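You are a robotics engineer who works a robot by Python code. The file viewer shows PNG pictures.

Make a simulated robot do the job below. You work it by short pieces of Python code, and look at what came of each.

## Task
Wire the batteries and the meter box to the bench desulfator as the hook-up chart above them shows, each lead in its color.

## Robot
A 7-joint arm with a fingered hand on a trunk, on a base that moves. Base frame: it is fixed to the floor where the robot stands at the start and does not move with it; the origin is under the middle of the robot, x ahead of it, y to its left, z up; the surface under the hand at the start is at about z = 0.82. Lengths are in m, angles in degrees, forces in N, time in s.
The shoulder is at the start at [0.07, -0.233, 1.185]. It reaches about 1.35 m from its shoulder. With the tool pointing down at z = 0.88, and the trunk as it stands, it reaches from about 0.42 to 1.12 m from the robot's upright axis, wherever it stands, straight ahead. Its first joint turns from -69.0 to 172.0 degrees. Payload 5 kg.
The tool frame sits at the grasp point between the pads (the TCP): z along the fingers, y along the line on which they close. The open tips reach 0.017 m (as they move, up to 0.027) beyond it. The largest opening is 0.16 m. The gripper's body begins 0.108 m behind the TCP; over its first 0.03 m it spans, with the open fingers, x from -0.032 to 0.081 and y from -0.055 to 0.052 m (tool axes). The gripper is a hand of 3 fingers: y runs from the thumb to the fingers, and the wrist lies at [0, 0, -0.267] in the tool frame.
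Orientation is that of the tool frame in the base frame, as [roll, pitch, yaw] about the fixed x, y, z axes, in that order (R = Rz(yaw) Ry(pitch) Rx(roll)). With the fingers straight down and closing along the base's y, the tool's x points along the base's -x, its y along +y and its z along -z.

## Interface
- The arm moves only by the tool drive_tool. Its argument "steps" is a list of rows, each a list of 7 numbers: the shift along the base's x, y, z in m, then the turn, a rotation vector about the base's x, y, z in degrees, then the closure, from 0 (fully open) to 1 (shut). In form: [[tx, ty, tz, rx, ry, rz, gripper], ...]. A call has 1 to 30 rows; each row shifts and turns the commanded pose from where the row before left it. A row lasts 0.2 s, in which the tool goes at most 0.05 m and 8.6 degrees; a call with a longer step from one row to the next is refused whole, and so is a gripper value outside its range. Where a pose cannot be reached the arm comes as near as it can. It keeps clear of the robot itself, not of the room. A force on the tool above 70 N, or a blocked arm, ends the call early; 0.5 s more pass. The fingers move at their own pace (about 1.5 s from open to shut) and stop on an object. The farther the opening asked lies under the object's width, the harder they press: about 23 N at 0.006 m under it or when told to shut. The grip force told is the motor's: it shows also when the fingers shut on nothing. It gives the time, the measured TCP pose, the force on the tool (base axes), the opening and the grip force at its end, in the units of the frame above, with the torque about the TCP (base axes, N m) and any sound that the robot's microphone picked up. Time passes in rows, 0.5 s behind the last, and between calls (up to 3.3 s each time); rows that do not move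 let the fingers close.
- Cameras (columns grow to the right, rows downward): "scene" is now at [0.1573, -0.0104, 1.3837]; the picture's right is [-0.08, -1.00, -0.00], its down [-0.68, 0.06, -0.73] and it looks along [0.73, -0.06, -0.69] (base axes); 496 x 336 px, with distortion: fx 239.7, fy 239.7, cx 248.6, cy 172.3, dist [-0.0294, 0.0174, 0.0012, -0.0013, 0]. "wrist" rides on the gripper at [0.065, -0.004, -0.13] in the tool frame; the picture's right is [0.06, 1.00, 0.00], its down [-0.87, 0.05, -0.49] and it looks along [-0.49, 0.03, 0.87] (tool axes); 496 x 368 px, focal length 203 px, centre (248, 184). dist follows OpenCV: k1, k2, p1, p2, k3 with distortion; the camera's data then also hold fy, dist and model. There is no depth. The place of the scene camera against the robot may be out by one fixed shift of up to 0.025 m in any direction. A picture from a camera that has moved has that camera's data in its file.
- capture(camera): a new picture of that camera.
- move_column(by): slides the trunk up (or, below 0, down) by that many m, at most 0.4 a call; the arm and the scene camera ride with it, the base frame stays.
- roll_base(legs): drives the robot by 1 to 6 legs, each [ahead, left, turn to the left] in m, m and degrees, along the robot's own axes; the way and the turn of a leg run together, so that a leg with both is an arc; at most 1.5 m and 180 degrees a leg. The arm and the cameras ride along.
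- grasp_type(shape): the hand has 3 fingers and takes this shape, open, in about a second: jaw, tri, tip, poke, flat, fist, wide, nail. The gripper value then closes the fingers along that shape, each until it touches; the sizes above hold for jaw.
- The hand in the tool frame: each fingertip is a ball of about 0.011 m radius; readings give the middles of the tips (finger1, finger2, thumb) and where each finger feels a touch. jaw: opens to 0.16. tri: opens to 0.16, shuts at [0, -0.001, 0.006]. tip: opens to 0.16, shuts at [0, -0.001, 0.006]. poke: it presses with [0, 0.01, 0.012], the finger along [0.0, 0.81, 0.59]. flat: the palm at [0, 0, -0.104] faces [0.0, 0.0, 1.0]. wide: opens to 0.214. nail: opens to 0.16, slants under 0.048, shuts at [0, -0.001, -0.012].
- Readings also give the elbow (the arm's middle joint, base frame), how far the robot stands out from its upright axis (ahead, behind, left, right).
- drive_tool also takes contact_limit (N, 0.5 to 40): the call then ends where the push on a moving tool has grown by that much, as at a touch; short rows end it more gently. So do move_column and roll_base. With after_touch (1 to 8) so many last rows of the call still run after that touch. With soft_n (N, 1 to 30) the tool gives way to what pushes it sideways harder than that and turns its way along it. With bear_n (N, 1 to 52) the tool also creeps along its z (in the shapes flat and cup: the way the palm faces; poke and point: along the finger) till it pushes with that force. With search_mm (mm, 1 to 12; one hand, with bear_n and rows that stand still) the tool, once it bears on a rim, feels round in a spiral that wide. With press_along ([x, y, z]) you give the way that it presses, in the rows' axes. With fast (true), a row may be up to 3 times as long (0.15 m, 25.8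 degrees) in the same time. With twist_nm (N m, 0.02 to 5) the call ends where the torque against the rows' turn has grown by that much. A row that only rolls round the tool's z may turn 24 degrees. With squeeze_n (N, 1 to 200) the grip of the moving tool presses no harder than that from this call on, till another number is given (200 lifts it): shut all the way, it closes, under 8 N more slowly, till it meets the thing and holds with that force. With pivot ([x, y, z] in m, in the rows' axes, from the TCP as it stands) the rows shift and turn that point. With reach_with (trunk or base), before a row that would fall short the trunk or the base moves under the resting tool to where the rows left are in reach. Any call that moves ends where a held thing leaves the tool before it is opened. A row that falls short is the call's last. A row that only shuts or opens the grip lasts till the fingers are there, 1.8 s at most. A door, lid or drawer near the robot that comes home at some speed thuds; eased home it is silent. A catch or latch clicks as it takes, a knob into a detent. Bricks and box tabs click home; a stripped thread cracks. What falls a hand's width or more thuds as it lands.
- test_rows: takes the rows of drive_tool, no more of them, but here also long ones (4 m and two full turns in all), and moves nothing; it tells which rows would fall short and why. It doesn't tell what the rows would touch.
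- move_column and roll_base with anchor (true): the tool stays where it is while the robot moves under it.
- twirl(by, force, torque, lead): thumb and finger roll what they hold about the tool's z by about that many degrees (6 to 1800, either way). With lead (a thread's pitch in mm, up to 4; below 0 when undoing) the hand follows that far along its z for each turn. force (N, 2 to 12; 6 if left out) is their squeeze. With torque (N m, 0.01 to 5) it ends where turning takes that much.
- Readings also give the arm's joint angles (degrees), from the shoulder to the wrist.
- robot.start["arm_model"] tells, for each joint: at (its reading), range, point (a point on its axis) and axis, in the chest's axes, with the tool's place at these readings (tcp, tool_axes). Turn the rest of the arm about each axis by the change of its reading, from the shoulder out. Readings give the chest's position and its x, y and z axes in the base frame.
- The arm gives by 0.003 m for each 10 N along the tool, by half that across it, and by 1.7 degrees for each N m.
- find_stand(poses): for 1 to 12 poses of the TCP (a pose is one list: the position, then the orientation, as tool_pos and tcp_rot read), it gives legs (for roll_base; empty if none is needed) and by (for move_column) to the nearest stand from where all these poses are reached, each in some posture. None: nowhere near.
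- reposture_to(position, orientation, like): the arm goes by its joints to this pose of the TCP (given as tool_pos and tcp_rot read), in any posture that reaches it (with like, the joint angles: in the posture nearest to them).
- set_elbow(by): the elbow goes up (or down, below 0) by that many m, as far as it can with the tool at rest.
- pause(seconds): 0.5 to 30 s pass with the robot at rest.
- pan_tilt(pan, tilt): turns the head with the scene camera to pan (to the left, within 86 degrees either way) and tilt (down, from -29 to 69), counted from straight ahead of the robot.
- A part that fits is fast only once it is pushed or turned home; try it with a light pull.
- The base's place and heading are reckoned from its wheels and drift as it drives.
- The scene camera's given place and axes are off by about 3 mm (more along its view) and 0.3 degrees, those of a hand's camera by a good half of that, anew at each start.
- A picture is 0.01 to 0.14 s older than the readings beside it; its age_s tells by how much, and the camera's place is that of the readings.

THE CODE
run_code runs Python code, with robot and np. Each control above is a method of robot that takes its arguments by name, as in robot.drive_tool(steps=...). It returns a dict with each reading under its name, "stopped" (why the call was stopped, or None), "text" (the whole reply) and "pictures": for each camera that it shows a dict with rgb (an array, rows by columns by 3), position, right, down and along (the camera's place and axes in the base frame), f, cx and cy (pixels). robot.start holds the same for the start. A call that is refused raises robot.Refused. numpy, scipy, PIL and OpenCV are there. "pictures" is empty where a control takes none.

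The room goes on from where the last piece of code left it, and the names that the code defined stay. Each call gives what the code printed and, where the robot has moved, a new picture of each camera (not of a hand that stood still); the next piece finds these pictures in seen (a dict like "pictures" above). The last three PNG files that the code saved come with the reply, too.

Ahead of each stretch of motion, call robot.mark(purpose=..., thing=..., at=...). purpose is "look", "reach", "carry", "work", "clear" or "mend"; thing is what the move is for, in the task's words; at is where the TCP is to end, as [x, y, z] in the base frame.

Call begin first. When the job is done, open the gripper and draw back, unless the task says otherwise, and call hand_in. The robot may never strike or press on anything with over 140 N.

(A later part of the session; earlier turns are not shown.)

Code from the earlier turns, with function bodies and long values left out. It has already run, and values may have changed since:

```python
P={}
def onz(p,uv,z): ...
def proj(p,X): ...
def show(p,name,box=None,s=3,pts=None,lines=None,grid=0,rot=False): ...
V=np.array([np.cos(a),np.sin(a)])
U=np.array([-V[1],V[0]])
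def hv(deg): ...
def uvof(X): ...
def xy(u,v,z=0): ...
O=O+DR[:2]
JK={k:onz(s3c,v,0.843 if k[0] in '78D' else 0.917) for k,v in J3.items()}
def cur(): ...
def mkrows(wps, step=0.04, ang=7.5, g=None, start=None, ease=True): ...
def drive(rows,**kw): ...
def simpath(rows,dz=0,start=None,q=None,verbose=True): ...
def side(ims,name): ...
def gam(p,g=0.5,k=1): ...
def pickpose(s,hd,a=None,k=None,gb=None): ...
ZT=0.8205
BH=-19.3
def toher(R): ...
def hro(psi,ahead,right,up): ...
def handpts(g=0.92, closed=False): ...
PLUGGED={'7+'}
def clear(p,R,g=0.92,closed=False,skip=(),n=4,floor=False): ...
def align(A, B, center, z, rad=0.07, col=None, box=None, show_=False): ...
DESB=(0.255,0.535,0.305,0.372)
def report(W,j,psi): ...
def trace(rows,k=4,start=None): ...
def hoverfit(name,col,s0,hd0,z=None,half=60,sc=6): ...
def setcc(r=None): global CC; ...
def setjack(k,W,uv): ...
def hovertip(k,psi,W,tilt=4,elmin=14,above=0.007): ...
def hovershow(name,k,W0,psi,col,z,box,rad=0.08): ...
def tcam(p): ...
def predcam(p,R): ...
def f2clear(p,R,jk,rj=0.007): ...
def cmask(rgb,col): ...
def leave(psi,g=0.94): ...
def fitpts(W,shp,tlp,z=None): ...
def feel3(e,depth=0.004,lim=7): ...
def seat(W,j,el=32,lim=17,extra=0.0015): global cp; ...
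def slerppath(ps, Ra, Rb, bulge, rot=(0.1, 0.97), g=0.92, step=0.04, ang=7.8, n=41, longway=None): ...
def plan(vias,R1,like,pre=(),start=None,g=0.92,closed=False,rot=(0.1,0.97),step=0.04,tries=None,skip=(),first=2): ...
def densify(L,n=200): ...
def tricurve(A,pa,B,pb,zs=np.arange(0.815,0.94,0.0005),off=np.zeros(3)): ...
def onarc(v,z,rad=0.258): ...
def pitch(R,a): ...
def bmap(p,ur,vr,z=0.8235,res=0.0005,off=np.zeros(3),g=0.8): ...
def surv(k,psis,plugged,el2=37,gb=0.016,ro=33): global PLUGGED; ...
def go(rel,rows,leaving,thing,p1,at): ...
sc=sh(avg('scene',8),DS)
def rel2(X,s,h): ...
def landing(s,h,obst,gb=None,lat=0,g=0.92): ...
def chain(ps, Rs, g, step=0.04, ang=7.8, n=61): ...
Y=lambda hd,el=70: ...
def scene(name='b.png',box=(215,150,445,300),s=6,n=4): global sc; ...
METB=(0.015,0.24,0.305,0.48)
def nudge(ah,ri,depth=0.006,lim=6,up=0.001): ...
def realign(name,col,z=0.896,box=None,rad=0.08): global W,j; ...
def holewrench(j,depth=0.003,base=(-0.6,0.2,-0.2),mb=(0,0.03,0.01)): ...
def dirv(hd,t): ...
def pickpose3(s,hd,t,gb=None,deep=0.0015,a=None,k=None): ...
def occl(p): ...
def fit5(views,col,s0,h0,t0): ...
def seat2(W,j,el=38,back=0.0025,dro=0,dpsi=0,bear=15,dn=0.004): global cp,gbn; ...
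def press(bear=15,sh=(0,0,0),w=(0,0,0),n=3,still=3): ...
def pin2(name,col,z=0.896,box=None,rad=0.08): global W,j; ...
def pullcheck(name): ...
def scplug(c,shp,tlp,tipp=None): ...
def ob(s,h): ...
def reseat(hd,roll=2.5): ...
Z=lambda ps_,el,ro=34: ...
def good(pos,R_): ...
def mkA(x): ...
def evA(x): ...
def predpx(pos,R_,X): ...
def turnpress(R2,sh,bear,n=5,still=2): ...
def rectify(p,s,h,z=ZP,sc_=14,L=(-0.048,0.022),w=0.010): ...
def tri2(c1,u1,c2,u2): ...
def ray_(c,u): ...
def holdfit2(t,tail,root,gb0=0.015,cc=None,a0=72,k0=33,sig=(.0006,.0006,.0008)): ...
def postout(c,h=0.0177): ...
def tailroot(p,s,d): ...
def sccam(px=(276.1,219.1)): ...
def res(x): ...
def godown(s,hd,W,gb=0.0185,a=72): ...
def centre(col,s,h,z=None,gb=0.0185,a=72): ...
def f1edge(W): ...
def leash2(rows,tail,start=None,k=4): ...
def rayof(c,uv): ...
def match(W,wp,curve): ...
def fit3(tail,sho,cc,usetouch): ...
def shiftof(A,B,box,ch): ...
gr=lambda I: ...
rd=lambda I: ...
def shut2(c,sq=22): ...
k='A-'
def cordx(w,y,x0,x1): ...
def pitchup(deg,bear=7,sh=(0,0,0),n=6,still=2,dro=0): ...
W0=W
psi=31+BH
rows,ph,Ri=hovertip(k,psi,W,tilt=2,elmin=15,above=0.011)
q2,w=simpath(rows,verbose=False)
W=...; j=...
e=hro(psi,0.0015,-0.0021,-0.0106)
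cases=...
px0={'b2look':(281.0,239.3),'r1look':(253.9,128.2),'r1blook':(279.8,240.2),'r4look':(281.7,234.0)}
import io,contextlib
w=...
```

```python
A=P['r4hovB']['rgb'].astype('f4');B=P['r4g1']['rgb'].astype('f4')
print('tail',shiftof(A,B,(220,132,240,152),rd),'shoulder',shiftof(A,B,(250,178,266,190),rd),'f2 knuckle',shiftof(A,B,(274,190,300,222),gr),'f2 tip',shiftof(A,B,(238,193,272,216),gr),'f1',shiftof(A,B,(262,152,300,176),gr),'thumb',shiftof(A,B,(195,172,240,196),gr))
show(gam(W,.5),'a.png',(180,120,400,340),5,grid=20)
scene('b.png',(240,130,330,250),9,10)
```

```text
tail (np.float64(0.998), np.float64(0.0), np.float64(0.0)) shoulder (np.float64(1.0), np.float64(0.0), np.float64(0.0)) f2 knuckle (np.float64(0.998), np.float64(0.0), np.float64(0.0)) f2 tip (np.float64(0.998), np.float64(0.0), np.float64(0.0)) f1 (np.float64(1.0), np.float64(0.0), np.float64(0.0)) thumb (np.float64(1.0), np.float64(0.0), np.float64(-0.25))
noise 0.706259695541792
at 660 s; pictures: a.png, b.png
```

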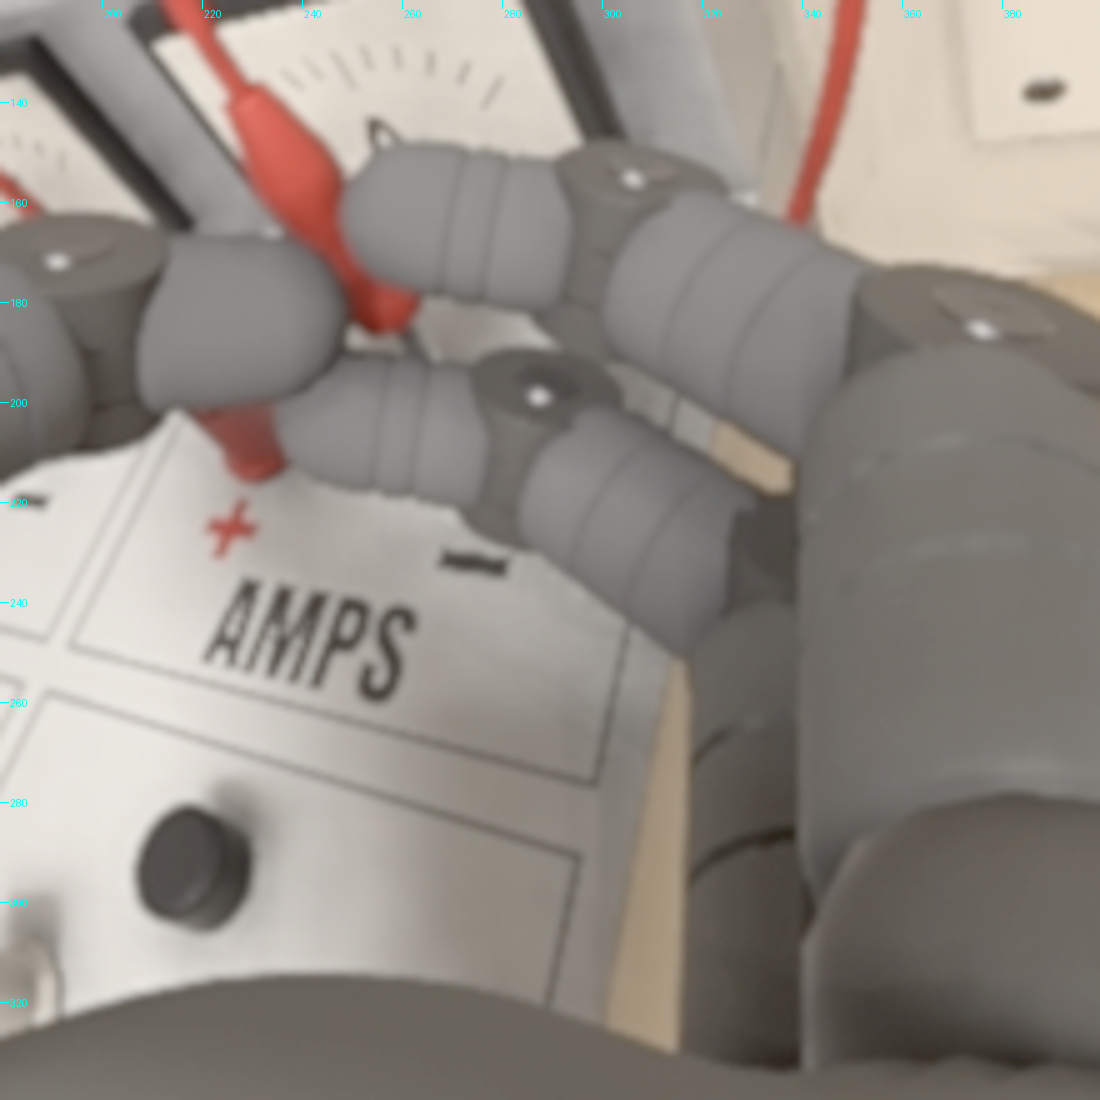

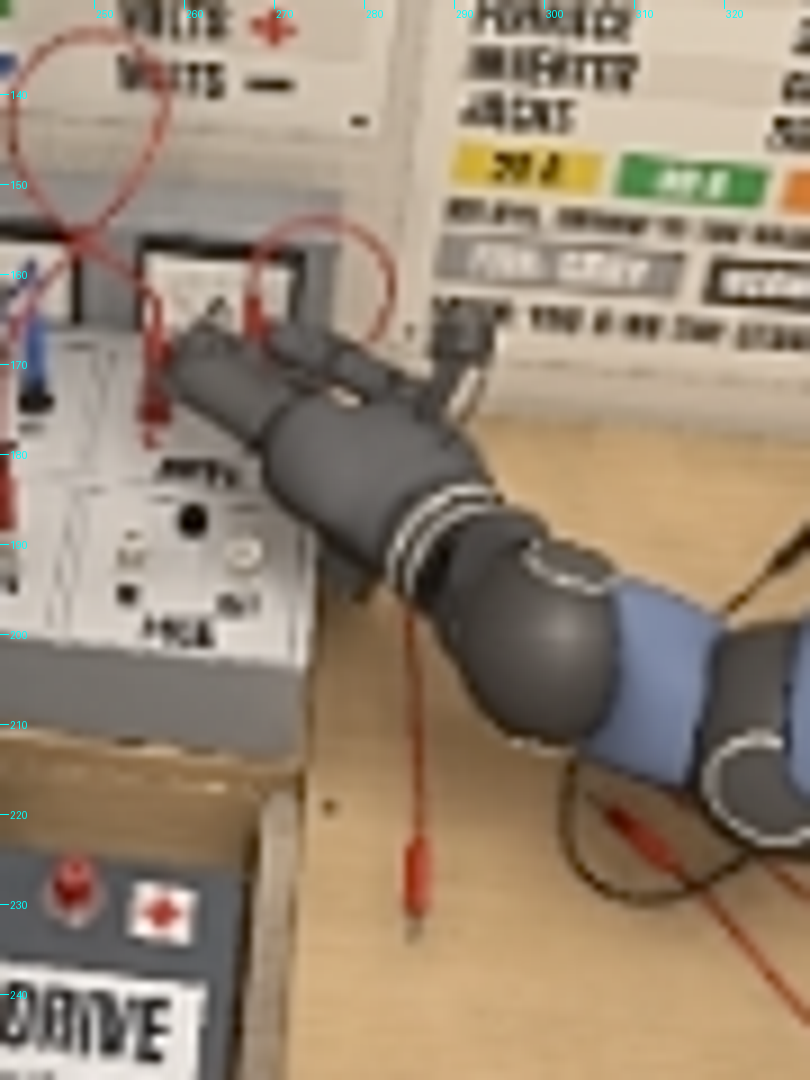

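```python
r=drive([[0,0,-0.0007,0,0,0,1.0]]*13,contact_limit=4)
realign('r4g2','red',box=METB,rad=0.08)
holewrench(j,base=(0.0,-0.3,-0.2),mb=(0,-0.01,0.0))
A=P['r4g1']['rgb'].astype('f4');B=P['r4g2']['rgb'].astype('f4')
print('tail',shiftof(A,B,(220,132,240,152),rd),'shoulder',shiftof(A,B,(250,178,266,190),rd),'f2 knuckle',shiftof(A,B,(274,190,300,222),gr))
```

```text
pos [1.1098, 0.1962, 0.9394] rot [-116.6, -53.9, -56.1] F [-3.3, -1.6, 2.0] M [0.02, 0.07, -0.02] open 0.0 gf 4.9 q [69.2, 49.5, -125.4, 101.0, 46.3, -37.1, -163.3] STOP: stopped in row 7: the force on the tool changed by as much as was asked; the commanded pose now lies on the row's line, as far along as the tool got
    fingertips: [[0.0152, 0.0107, -0.0099], [-0.0152, 0.0038, -0.0144], [0.0004, -0.0088, -0.0123]]
    touch: [[0.0105, 0.0048, -0.0047], [-0.0152, 0.0139, -0.0086], [0.0033, -0.0021, -0.0073]]
    joints allow a turn about the tool's z of: [360.0, -20.0]
    stopped in row 7: the force on the tool changed by as much as was asked; the commanded pose now lies on the row's line, as far along as the tool got
align mm [-0.01 -0.1  -0.01] ncc 0.87 n 8918
tip->jack ahead 0.3 right 1.0 down 4.7 mm pin lean ahead -2.2 right -0.2 deg
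(np.float64(4.1), 'f2d')
F [-3.3 -1.3  2.2] M at hole [ 0.076 -0.024  0.003]
tail (np.float64(0.997), np.float64(-0.25), np.float64(-0.25)) shoulder (np.float64(1.0), np.float64(0.0), np.float64(0.0)) f2 knuckle (np.float64(0.99), np.float64(-0.25), np.float64(0.0))
at 662 s; pictures: scene, wrist, a.png
```

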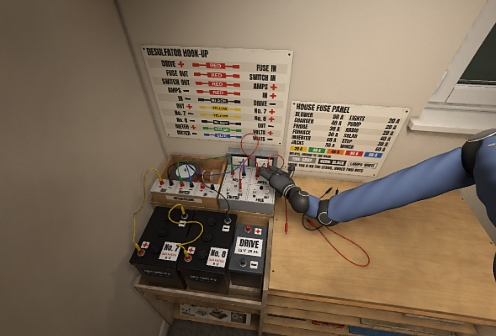

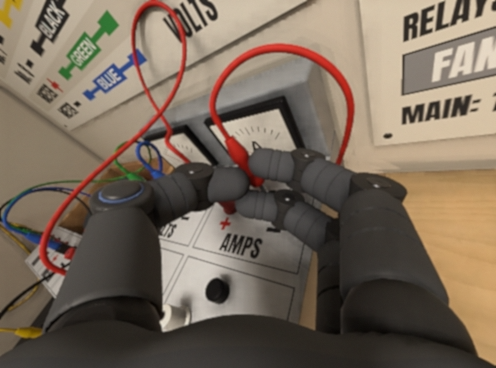

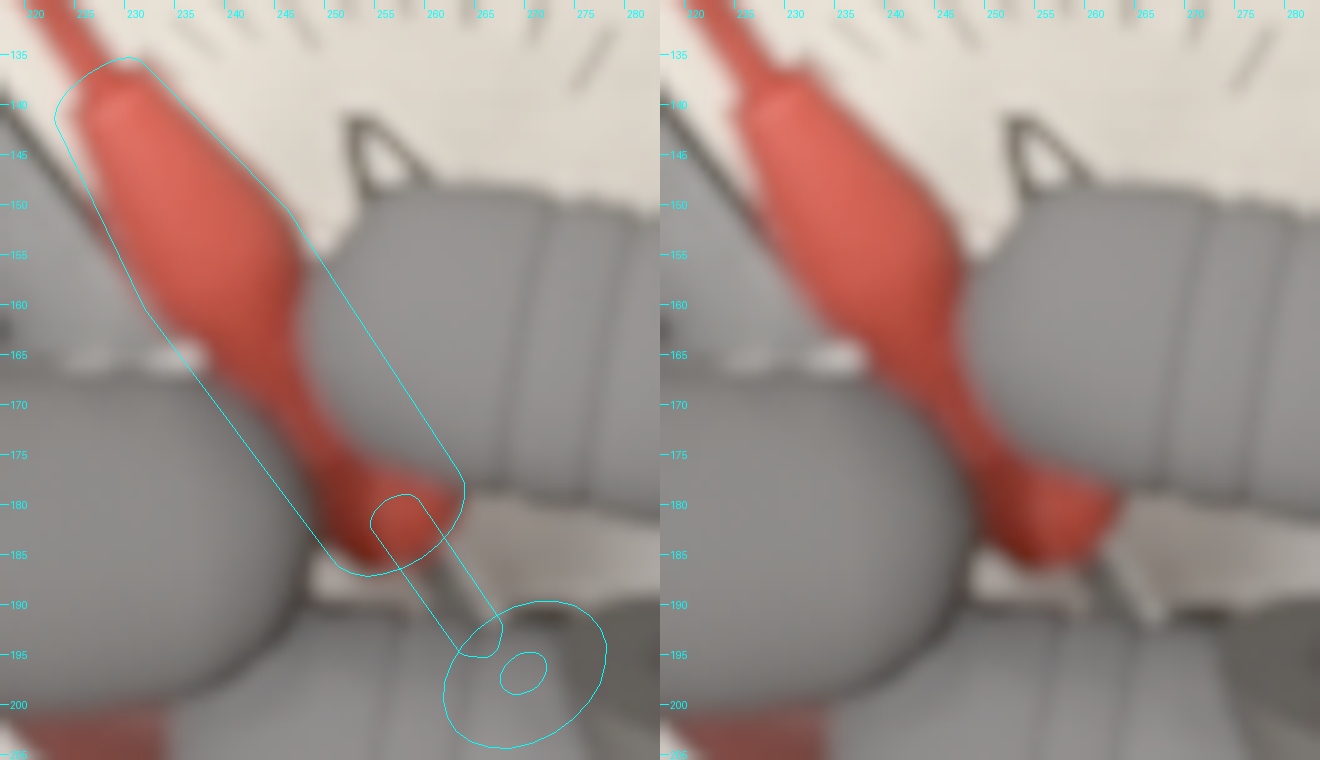

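```python
d=hro(psi,-0.0032,0.0003,0)
r=drive([[*map(float,d),0,0,0,1.0]]+[[0,0,-0.0007,0,0,0,1.0]]*8,contact_limit=3)
realign('r4g3','red',box=METB,rad=0.08)
```

```text
pos [1.107, 0.1964, 0.9386] rot [-116.4, -53.9, -56.4] F [-0.3, 0.1, 0.5] M [0.02, 0.02, -0.02] open 0.0 gf 4.9 q [68.9, 49.5, -125.3, 101.0, 46.8, -36.9, -163.6] STOP: stopped in row 7: the force on the tool changed by as much as was asked; the commanded pose now lies on the row's line, as far along as the tool got
    fingertips: [[0.0152, 0.0107, -0.0099], [-0.0155, 0.0036, -0.0135], [0.0004, -0.0088, -0.0123]]
    touch: [[0.0118, 0.0045, -0.0064], -, [0.0045, -0.0018, -0.0076]]
    joints allow a turn about the tool's z of: [360.0, -10.0]
    stopped in row 7: the force on the tool changed by as much as was asked; the commanded pose now lies on the row's line, as far along as the tool got
align mm [ 0.28  0.08 -0.01] ncc 0.86 n 8686
tip->jack ahead 2.2 right 1.2 down 3.2 mm pin lean ahead -2.1 right -0.3 deg
(np.float64(4.6), 'f2d')
at 664 s; pictures: scene, wrist, a.png
```

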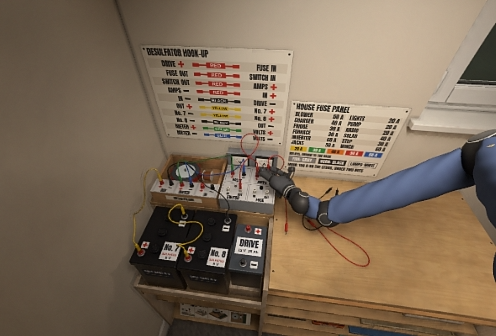

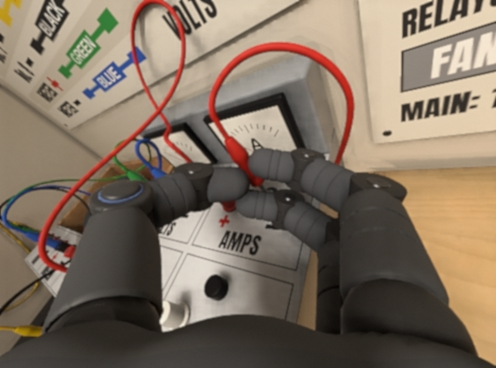

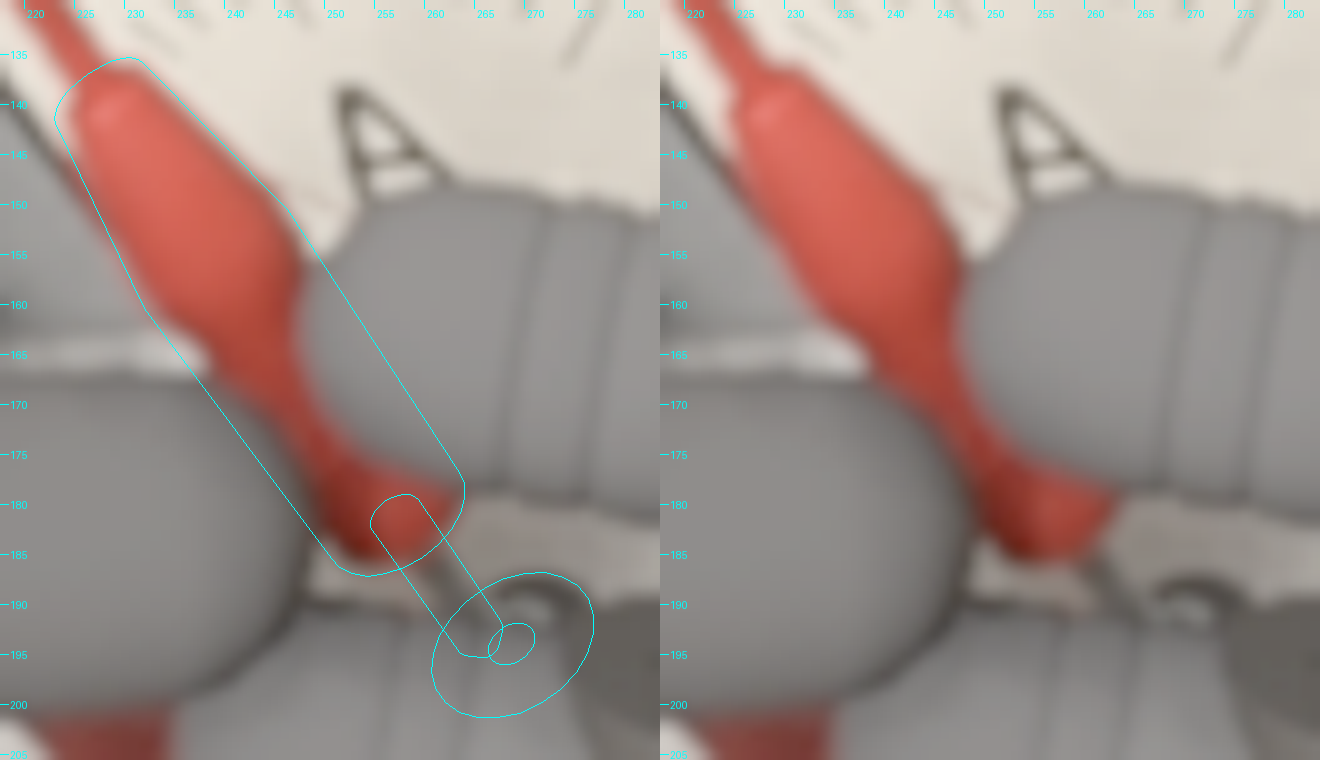

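```python
pitchup(9,3,sh=hro(psi,0.0,0.0,0),n=5,still=1)
realign('r4g4','red',box=METB,rad=0.08);holewrench(j,base=(0.0,-0.3,-0.2),mb=(0,-0.01,0.0))
```

```text
pos [1.1067, 0.197, 0.9361] rot [-129.2, -50.1, -46.6] F [2.5, 0.3, -0.4] M [0.01, -0.1, 0.01] open 0.0 gf 14.7 q [73.1, 51.5, -123.9, 104.2, 30.4, -40.4, -155.0] STOP: None
    fingertips: [[0.0152, 0.0107, -0.0099], [-0.0159, 0.0029, -0.0134], [0.0004, -0.0088, -0.0123]]
    touch: [[0.0116, 0.0043, -0.004], -, [0.0038, -0.0025, -0.0043]]
    joints allow a turn about the tool's z of: [360.0, -30.0]
align mm [0.77 0.72 0.02] ncc 0.93 n 7899
tip->jack ahead 6.7 right 0.3 down 1.9 mm pin lean ahead -10.7 right -0.1 deg
(np.float64(7.3), 'f2d')
F [ 2.5  0.6 -0.2] M at hole [-0.007 -0.026 -0.011]
at 665 s; pictures: scene, wrist, a.png
```

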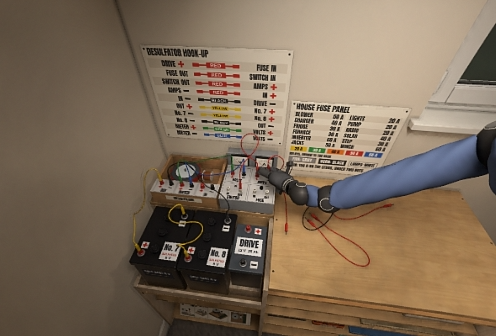

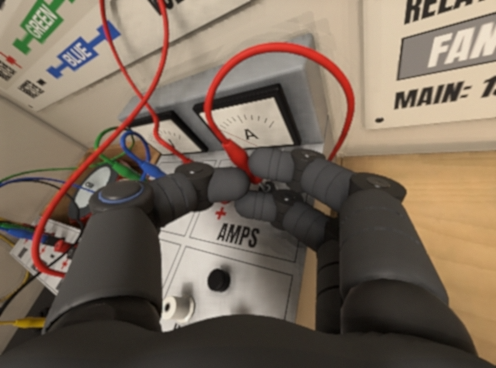

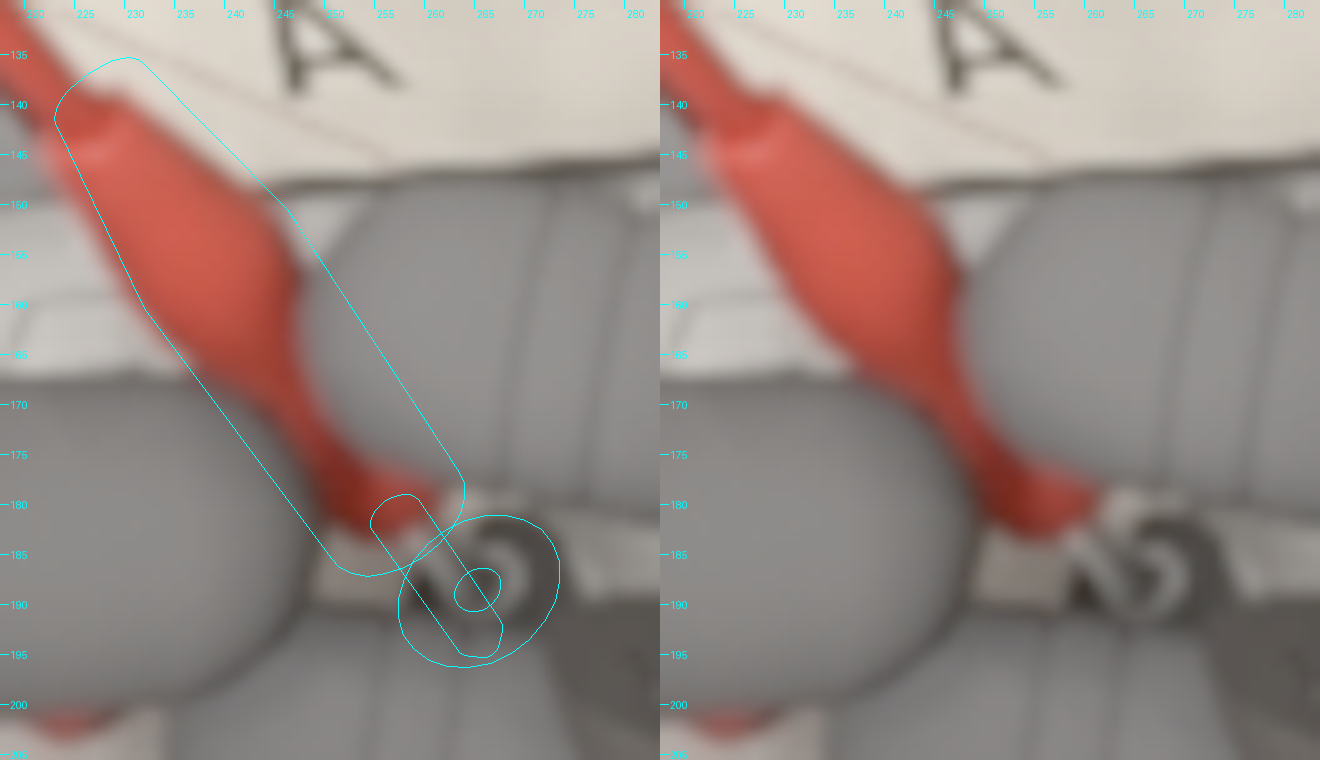

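```python
print(setcc());HS,HD=holdfit2(tcam(W),np.array([225.6,142.0]),np.array([258.3,182.8]),gb0=.012);e=report(W,j,psi)
press(8,sh=hro(psi,0.0008,0,0),n=2,still=2)
realign('r4g5','red',box=METB,rad=0.08);holewrench(j,base=(0.0,-0.3,-0.2),mb=(0,-0.01,0.0))
```

```text
[ 0.0078  0.0009 -0.0053]
hold [ 0.0081  0.0011 -0.0052 68.9313 33.4102  0.0124] res [ 0.4  0.5  0.2  0.1 -0.1  0.1 -0.1  0.1] tip [-0.0141  0.0157  0.005 ]
tip->jack ahead 1.6 right 1.2 down 1.6 mm pin lean ahead -2.7 right 0.5 deg
pos [1.1072, 0.1972, 0.933] rot [-129.1, -50.2, -46.6] F [1.8, -0.1, 7.2] M [-0.06, -0.02, 0.02] open 0.0 gf 21.7 q [72.8, 51.2, -123.8, 103.7, 30.6, -40.3, -155.0] STOP: None
    mean force: [1.88, -0.46, 7.28]
    fingertips: [[0.0152, 0.0107, -0.0099], [-0.0151, 0.0021, -0.0141], [-0.0001, -0.008, -0.0134]]
    touch: [[0.0116, 0.005, -0.0024], -, [0.0044, -0.002, -0.0057]]
    joints allow a turn about the tool's z of: [360.0, -30.0]
align mm [0.64 1.02 0.01] ncc 0.92 n 7887
tip->jack ahead 0.3 right 1.7 down -0.5 mm pin lean ahead -2.6 right 0.5 deg
(np.float64(5.1), 'f2d')
F [1.8 0.2 7.4] M at hole [-0.001  0.024  0.005]
at 666 s; pictures: scene, wrist, a.png
```

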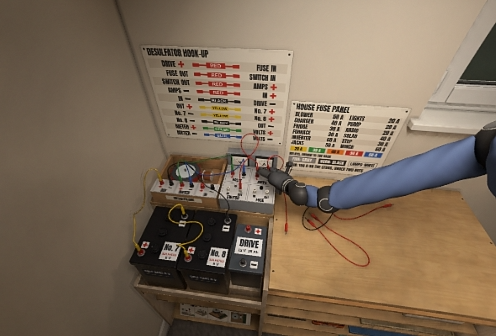

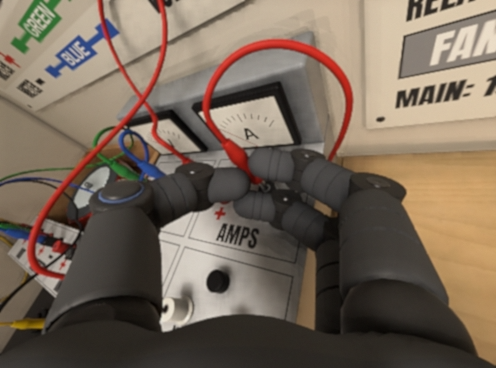

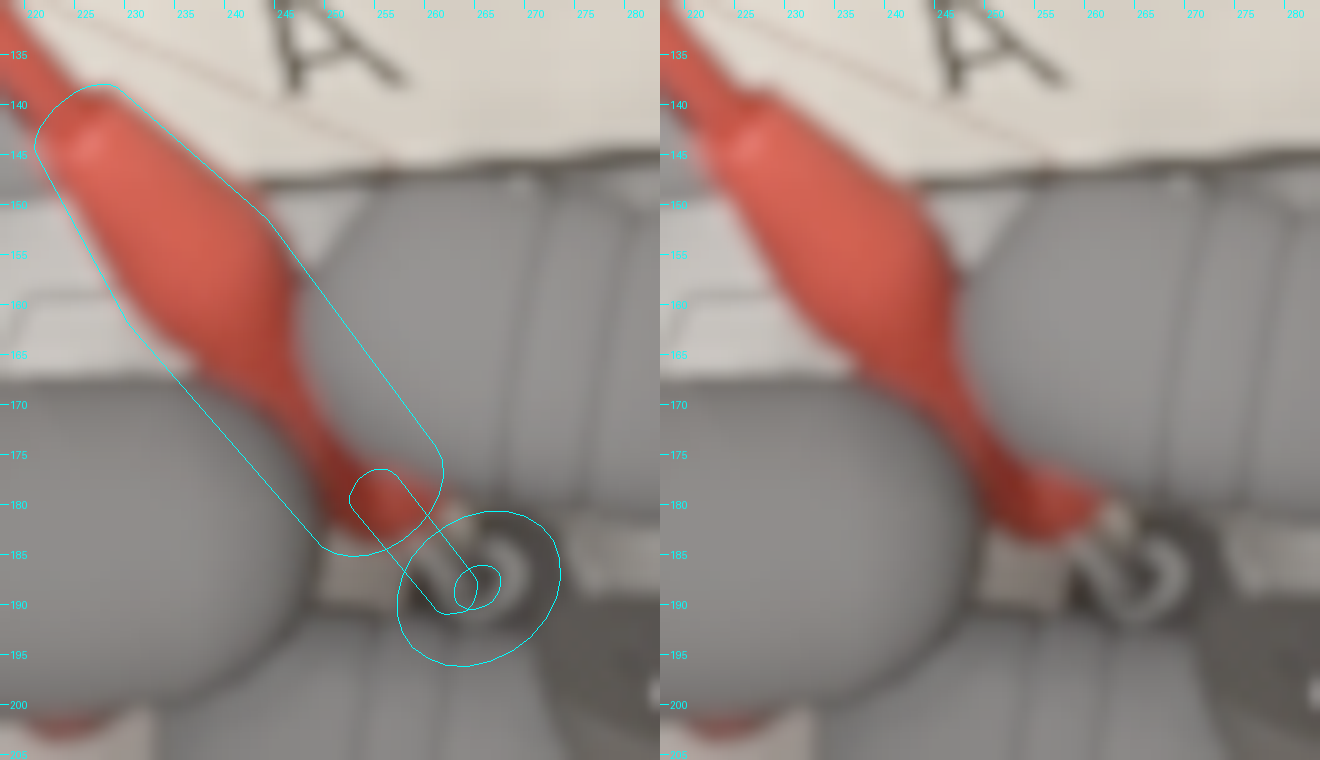

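```python
jj=j+hro(psi,0,-0.0008,0)
ok=seat2(W,jj,el=41,back=0.0018,dn=0.003);print('snap',ok)
pin2('r4s1','red',box=METB,rad=0.08)
```

```text
pinch->jack ahead -1.0 right 1.1, to go 15.4
pos [1.1057, 0.1943, 0.9305] rot [-147.4, -39.5, -33.3] F [7.4, 2.2, 6.9] M [0.0, -0.16, 0.05] open 0.0 gf 22.1 q [80.0, 52.2, -118.7, 105.6, -5.8, -39.1, -133.0] STOP: None
    fingertips: [[0.0152, 0.0107, -0.0099], [-0.0151, 0.0021, -0.0141], [0.0004, -0.009, -0.0117]]
    touch: [[0.011, 0.0048, -0.0034], -, [0.0041, -0.0028, -0.0042]]
    joints allow a turn about the tool's z of: [360.0, -50.0]
F [8.  2.  7.1] M at hole [-0.005 -0.029  0.   ]
pos [1.103, 0.1938, 0.9271] rot [-147.4, -39.7, -33.3] F [1.9, -0.1, 11.7] M [-0.03, -0.17, 0.01] open 0.0 gf 22.1 q [79.6, 52.0, -118.8, 105.3, -5.4, -39.2, -133.3] STOP: None
    mean force: [4.25, 0.06, 10.21]
    fingertips: [[0.0144, 0.0121, -0.0107], [-0.0151, 0.0021, -0.0141], [-0.0001, -0.009, -0.0129]]
    touch: [[0.0111, 0.0048, -0.0037], -, [0.0035, -0.004, -0.0055]]
    joints allow a turn about the tool's z of: [360.0, -50.0]
snap False
align mm [-0.55  0.35  0.02] ncc 0.96 n 5959
pinch rel jack mm: ahead -0.8 right -0.0 up 22.1 (np.float64(8.3), 'f2d')
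F [ 2.5 -0.3 11.9] M at hole [ 0.044 -0.134 -0.014]
at 669 s; pictures: scene, wrist, a.png
```

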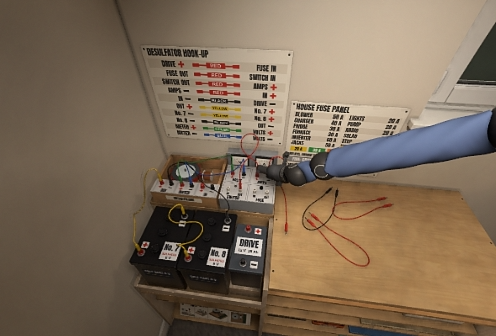

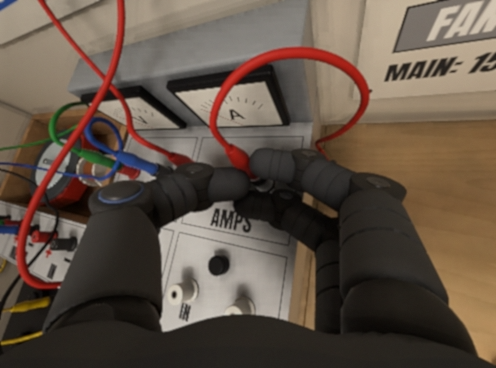

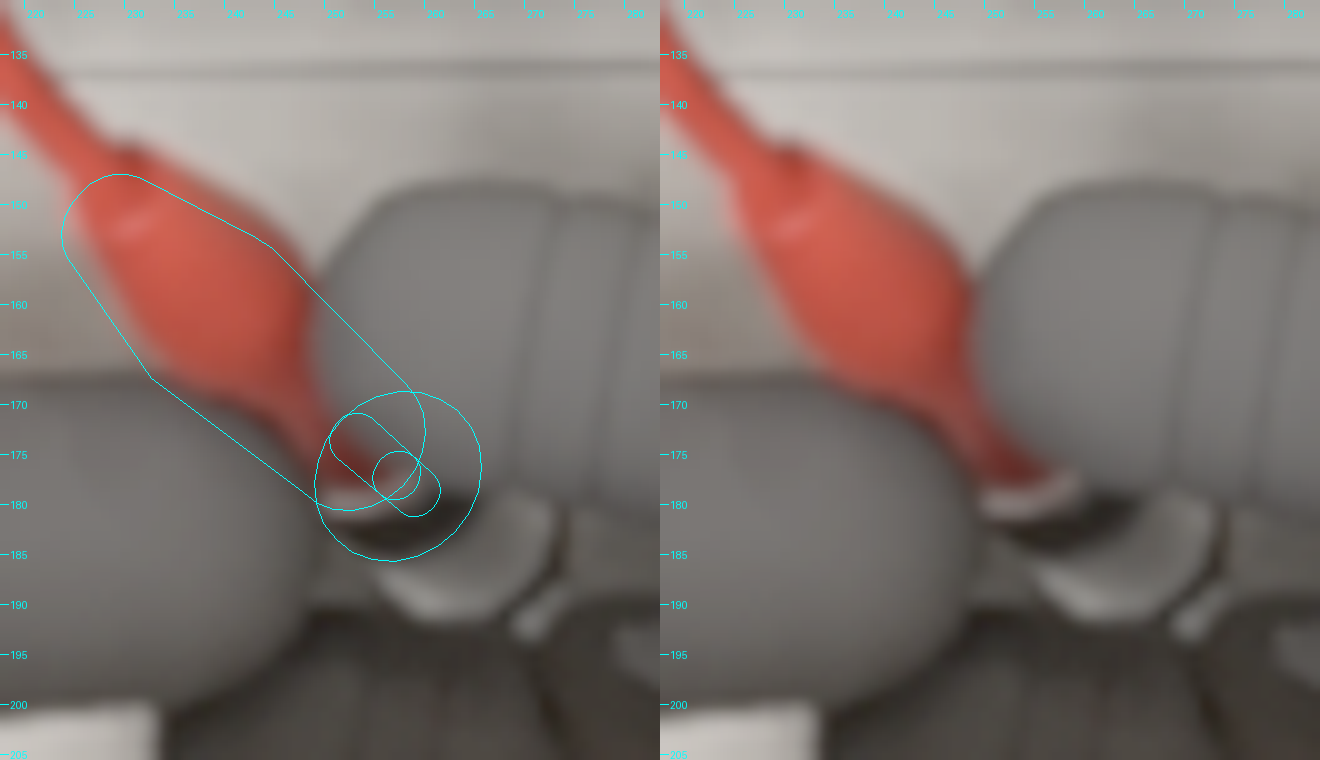

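```python
ok=press(15,sh=hro(psi,-0.0012,0,0),w=(0.9,-3.0,0));print('snap',ok)
pin2('r4s2','red',box=METB,rad=0.08)
```

```text
pos [1.103, 0.1934, 0.9209] rot [-144.9, -41.2, -34.8] F [3.1, 0.4, 7.3] M [0.0, -0.09, 0.03] open 0.0 gf 21.5 q [78.0, 52.3, -119.6, 105.1, 0.9, -39.8, -137.1] STOP: None
    mean force: [3.93, -0.42, 9.35]
    fingertips: [[0.0144, 0.0103, -0.0097], [-0.0151, 0.0021, -0.0141], [-0.0001, -0.009, -0.0129]]
    touch: [[0.0114, 0.0048, -0.0031], -, [0.0038, -0.003, -0.0064]]
    joints allow a turn about the tool's z of: [360.0, -50.0]
    heard: snap
snap True
align mm [0.24 1.24 0.02] ncc 0.95 n 6015
pinch rel jack mm: ahead -2.4 right 0.4 up 16.0 (np.float64(6.0), 'f2d')
F [3.7 0.2 7.5] M at hole [ 0.032 -0.06   0.003]
at 671 s; pictures: scene, wrist, a.png
```

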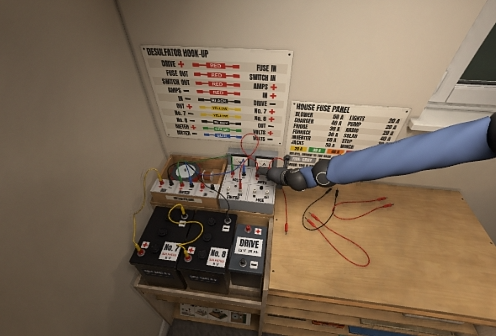

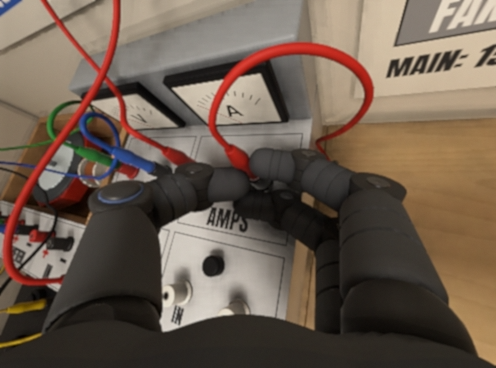

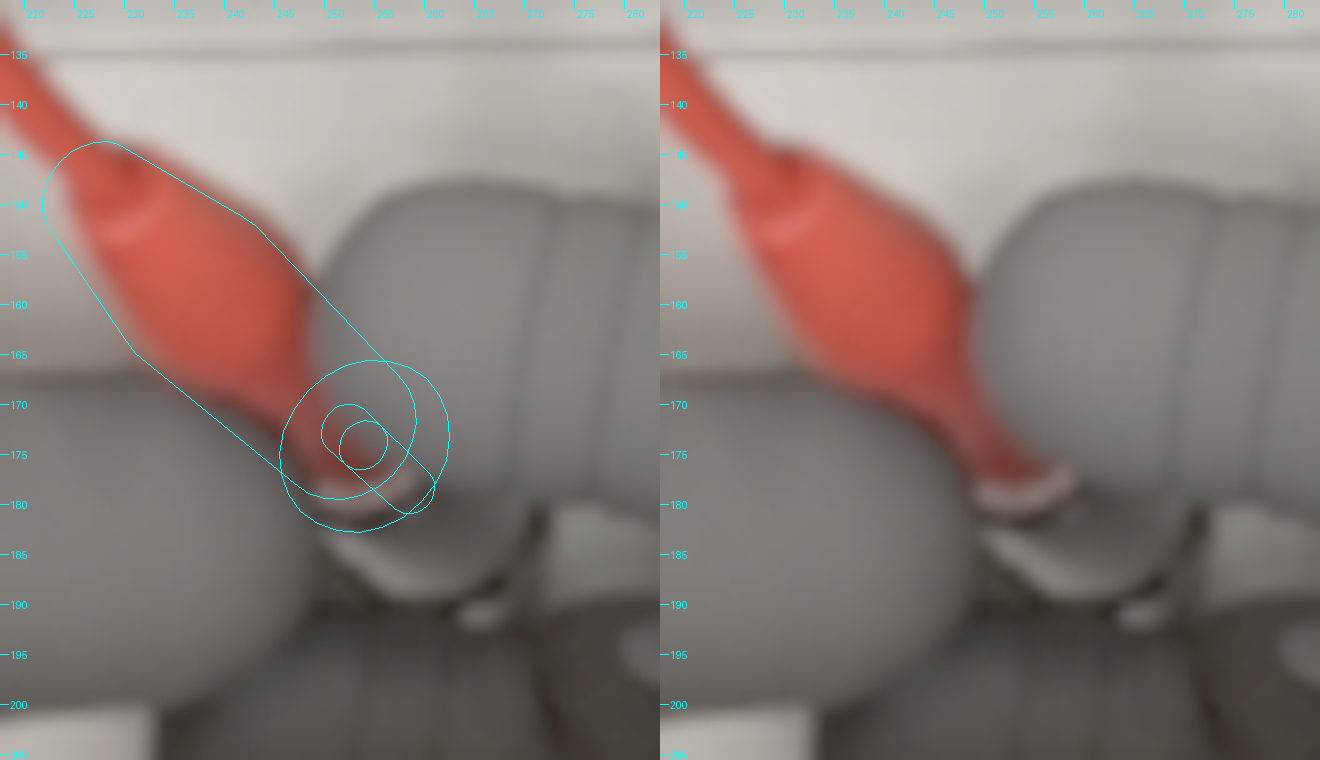

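```python
press(13,n=1,still=2)
pin2('r4s3','red',box=METB,rad=0.08)
pullcheck('AMPS−');PLUGGED.add('A-');JK[k]=j.copy()
scene('b.png',(255,150,345,250),9,10)
```

```text
pos [1.1015, 0.1931, 0.9194] rot [-144.7, -41.4, -35.1] F [2.8, -1.5, 10.9] M [-0.07, -0.1, 0.02] open 0.0 gf 21.7 q [77.9, 52.2, -119.6, 105.0, 1.1, -39.7, -137.3] STOP: None
    mean force: [3.0, -0.87, 10.0]
    fingertips: [[0.0144, 0.0103, -0.0097], [-0.0151, 0.0021, -0.0141], [-0.0001, -0.009, -0.0129]]
    touch: [[0.0111, 0.0058, -0.0031], -, [0.0041, -0.0027, -0.0055]]
    joints allow a turn about the tool's z of: [360.0, -50.0]
align mm [0.04 0.42 0.02] ncc 0.94 n 6012
pinch rel jack mm: ahead -2.3 right 0.1 up 14.8 (np.float64(5.7), 'f2d')
F [ 3.4 -1.7 11.1] M at hole [ 0.001 -0.054  0.   ]
pull: F0 0.0 rose 1.0 mm F [2.7, -0.2, -1.2] [] stopped in row 3: 
noise 0.7062521188900625
at 674 s; pictures: scene, wrist, a.png, b.png
```

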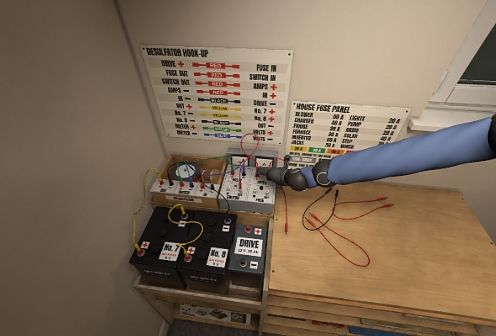

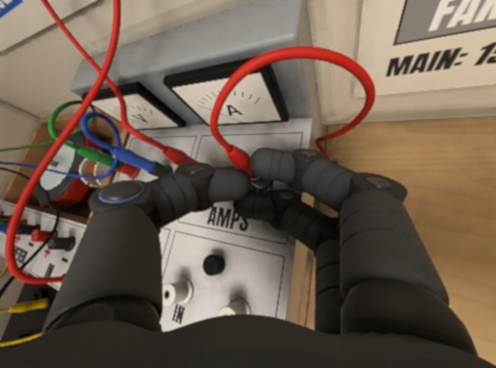

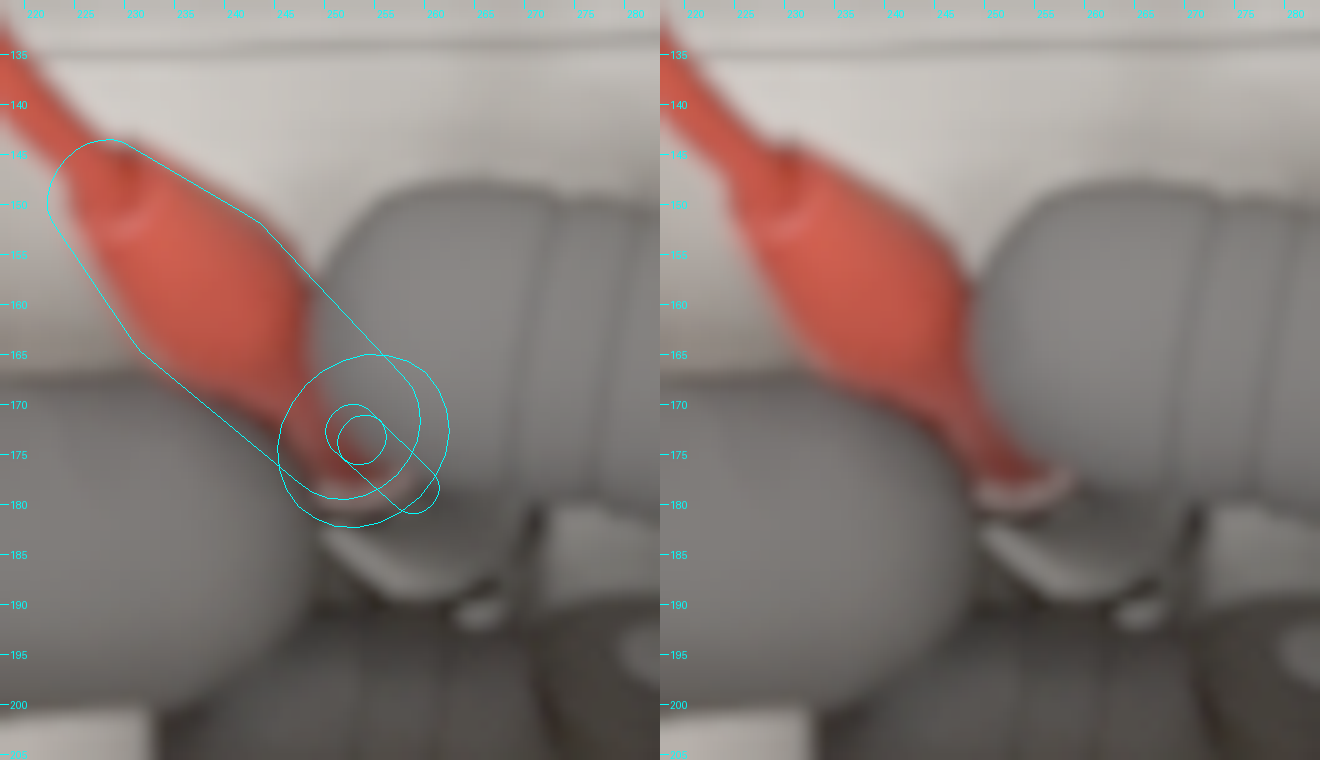

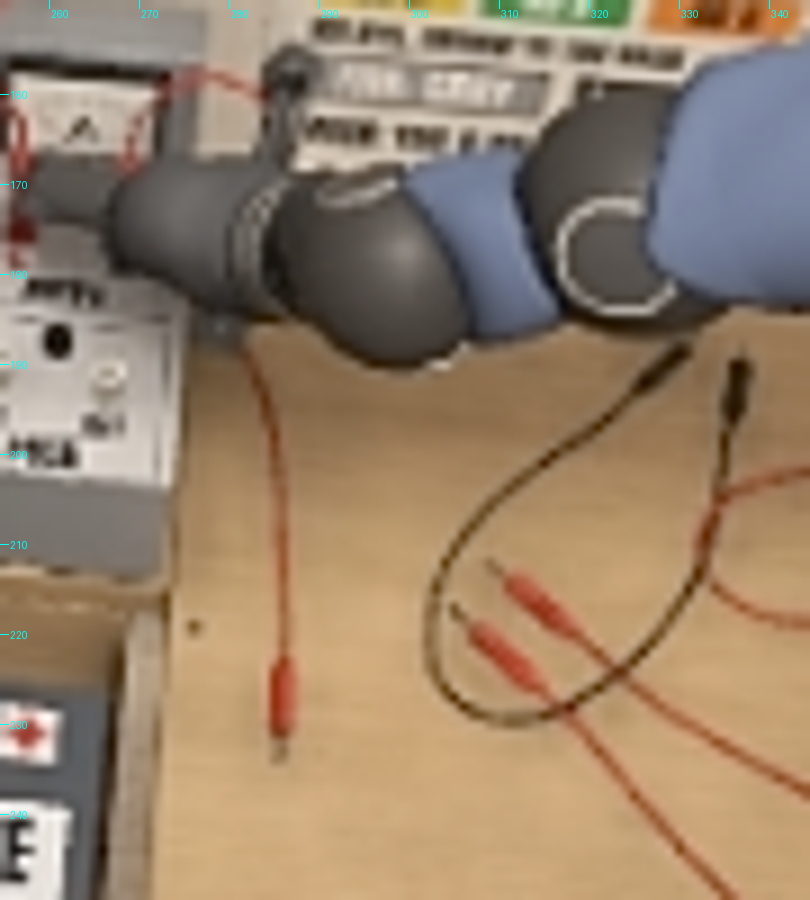

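```python
sa,ha=scplug(sc,(285.7,231.3),(286,222.5),(285.4,234.3))
pp,Rp=pickpose(sa,ha,a=70);ph=pp+[0,0,0.04];print(clear(pp,Rp))
p,R=cur();p1=p+hro(toher(R)[0],-0.016,0,0.024)
rel=[[0,0,0,0,0,0,0.955]]+mkrows([(p1,R,0.955)],step=0.012,ease=False)
vias=[p1+hro(toher(R)[0],-0.04,-0.005,0.035),xy(-0.035,0.28,0.99),ph+[0,0,0.05],ph]
rows=plan(vias,Rp,[85,45,-122,100,-62,10,-80],pre=rel,start=(p1,R))
trace(rows,3,(p1,R))
r=go(rel,rows,"red plug in AMPS−","red lead's second plug (for IN+)",p1,ph)
W,s,h=hoverfit('r4bhov','red',sa,ha)
```

```text
[-0.043  0.227  0.826] hd 179 len 42
[('boxes', (-0.0131, 'thp')), ('FUO', (0.0453, 'thp')), ('FUI', (0.0812, 'thp')), ('fuse', (0.0816, 'thp'))]
bulge [0 0 0] rows 14 q [  85.   42. -118.   95.  -65.   13.  -72.] err 0.000 margin 18 clear -6
bulge [ 0. 20.  0.] rows 14 q [  86.   42. -120.   95.  -64.   13.  -71.] err 0.000 margin 18 clear -6
bulge [-20.  -0.  -0.] rows 14 q [  86.   42. -120.   95.  -63.   13.  -71.] err 0.000 margin 15 clear -6
18 every row is in reach
fingertips at the last pose, as now bent (base frame): [[0.873, 0.159, 0.87], [0.868, 0.188, 0.881], [0.883, 0.182, 0.873]]
   2 [0.01 0.36 0.98] head 41 el 46 roll 44
   5 [-0.03  0.29  0.99] head 61 el 62 roll 69
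   8 [-0.04  0.25  0.97] head 99 el 75 roll 117
   11 [-0.04  0.23  0.9 ] head 163 el 74 roll -166
   13 [-0.04  0.23  0.86] head 179 el 70 roll -144
pos [1.0845, 0.1922, 0.9456] rot [-144.8, -41.0, -35.0] F [0.1, 0.1, -0.8] M [-0.03, 0.02, -0.02] open 0.0066 gf 0.0 q [79.2, 54.7, -118.7, 109.0, -1.1, -41.0, -136.8] STOP: None
    fingertips: [[0.0145, 0.0142, -0.0121], [-0.0154, 0.0135, -0.0119], [-0.0003, -0.0163, -0.0131]]
    joints allow a turn about the tool's z of: [360.0, -50.0]
pos [0.8713, 0.1781, 0.8632] rot [168.2, 16.7, -58.3] F [0.6, -0.4, -0.3] M [-0.01, 0.01, 0.0] open 0.0115 gf 0.0 q [85.6, 42.8, -119.0, 95.9, -64.0, 12.9, -71.6] STOP: None
    fingertips: [[0.0145, 0.017, -0.0119], [-0.0149, 0.0169, -0.013], [0.0, -0.0195, -0.013]]
    joints allow a turn about the tool's z of: [250.0, -110.0]
fit [0.8634 0.1763 0.8255] [-0.045  0.227  0.826] hd 159.3 (bench 178.6) e 0.126
at 679 s; pictures: scene, wrist, a.png
```

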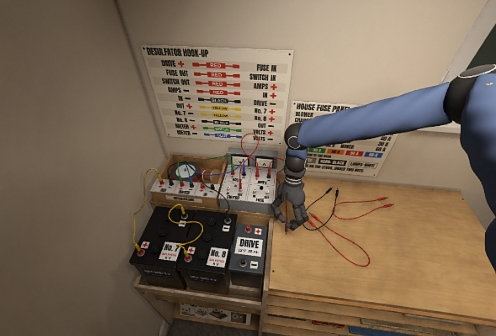

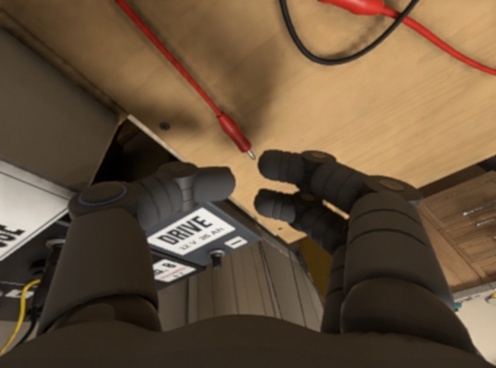

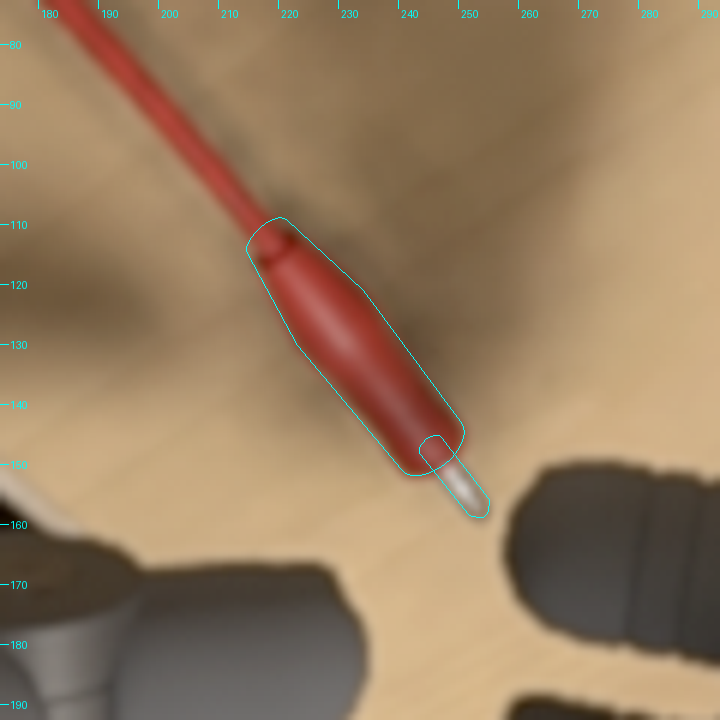

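```python
print('bottom corner',np.round(uvof(onz(W,(128,115),ZT)),4))
ims=[]
def boxlines(u0,v0,z=0.896):return [np.array([xy(u0,0.45,z),xy(u0,v0,z),xy(0.2,v0,z)]),np.array([xy(u0,v0,z),xy(u0,v0,ZT)])]
for n in ('r4bhov','r1bs2','r4top'):
    w=P[n];uv=proj(w,xy(0.01,0.305,0.87));print(n,uv)
    x0=int(np.clip(uv[0]-60,0,376));y0=int(np.clip(uv[1]-70,0,228))
    ims.append(show(gam(w,.5),None,(x0,y0,x0+120,y0+140),4,grid=20,lines=boxlines(0.012,0.305)))
side(ims,'a.png')
def corner_clear(p,R,g=0.92,u0=0.012,v0=0.305):
    pts,rad,nm=handpts(g);Wp=p+pts@R.T;uv=np.c_[(Wp[:,:2]-O)@U,(Wp[:,:2]-O)@V,Wp[:,2]]
    d=np.linalg.norm(np.maximum(0,np.maximum(np.array([u0,v0,0])-uv,uv-np.array([0.25,0.55,0.897]))),axis=1)-rad;i=np.argmin(d);return round(d[i]*1e3,1),nm[i],np.round(uv[i],3)
pp,Rp=pickpose(s,h,a=70,gb=.018);print(corner_clear(pp,Rp),corner_clear(W['tp'],W['tR']))
```

```text
bottom corner [0.0072 0.3012 0.8205]
r4bhov [ 98.4376 157.7645]
r1bs2 [514.1213 270.8395]
r4top [164.2802  96.4579]
(np.float64(-2.2), 'thp', array([0.009, 0.291, 0.866])) (np.float64(2.3), 'thp', array([0.009, 0.29 , 0.907]))
at 679 s; pictures: a.png
```

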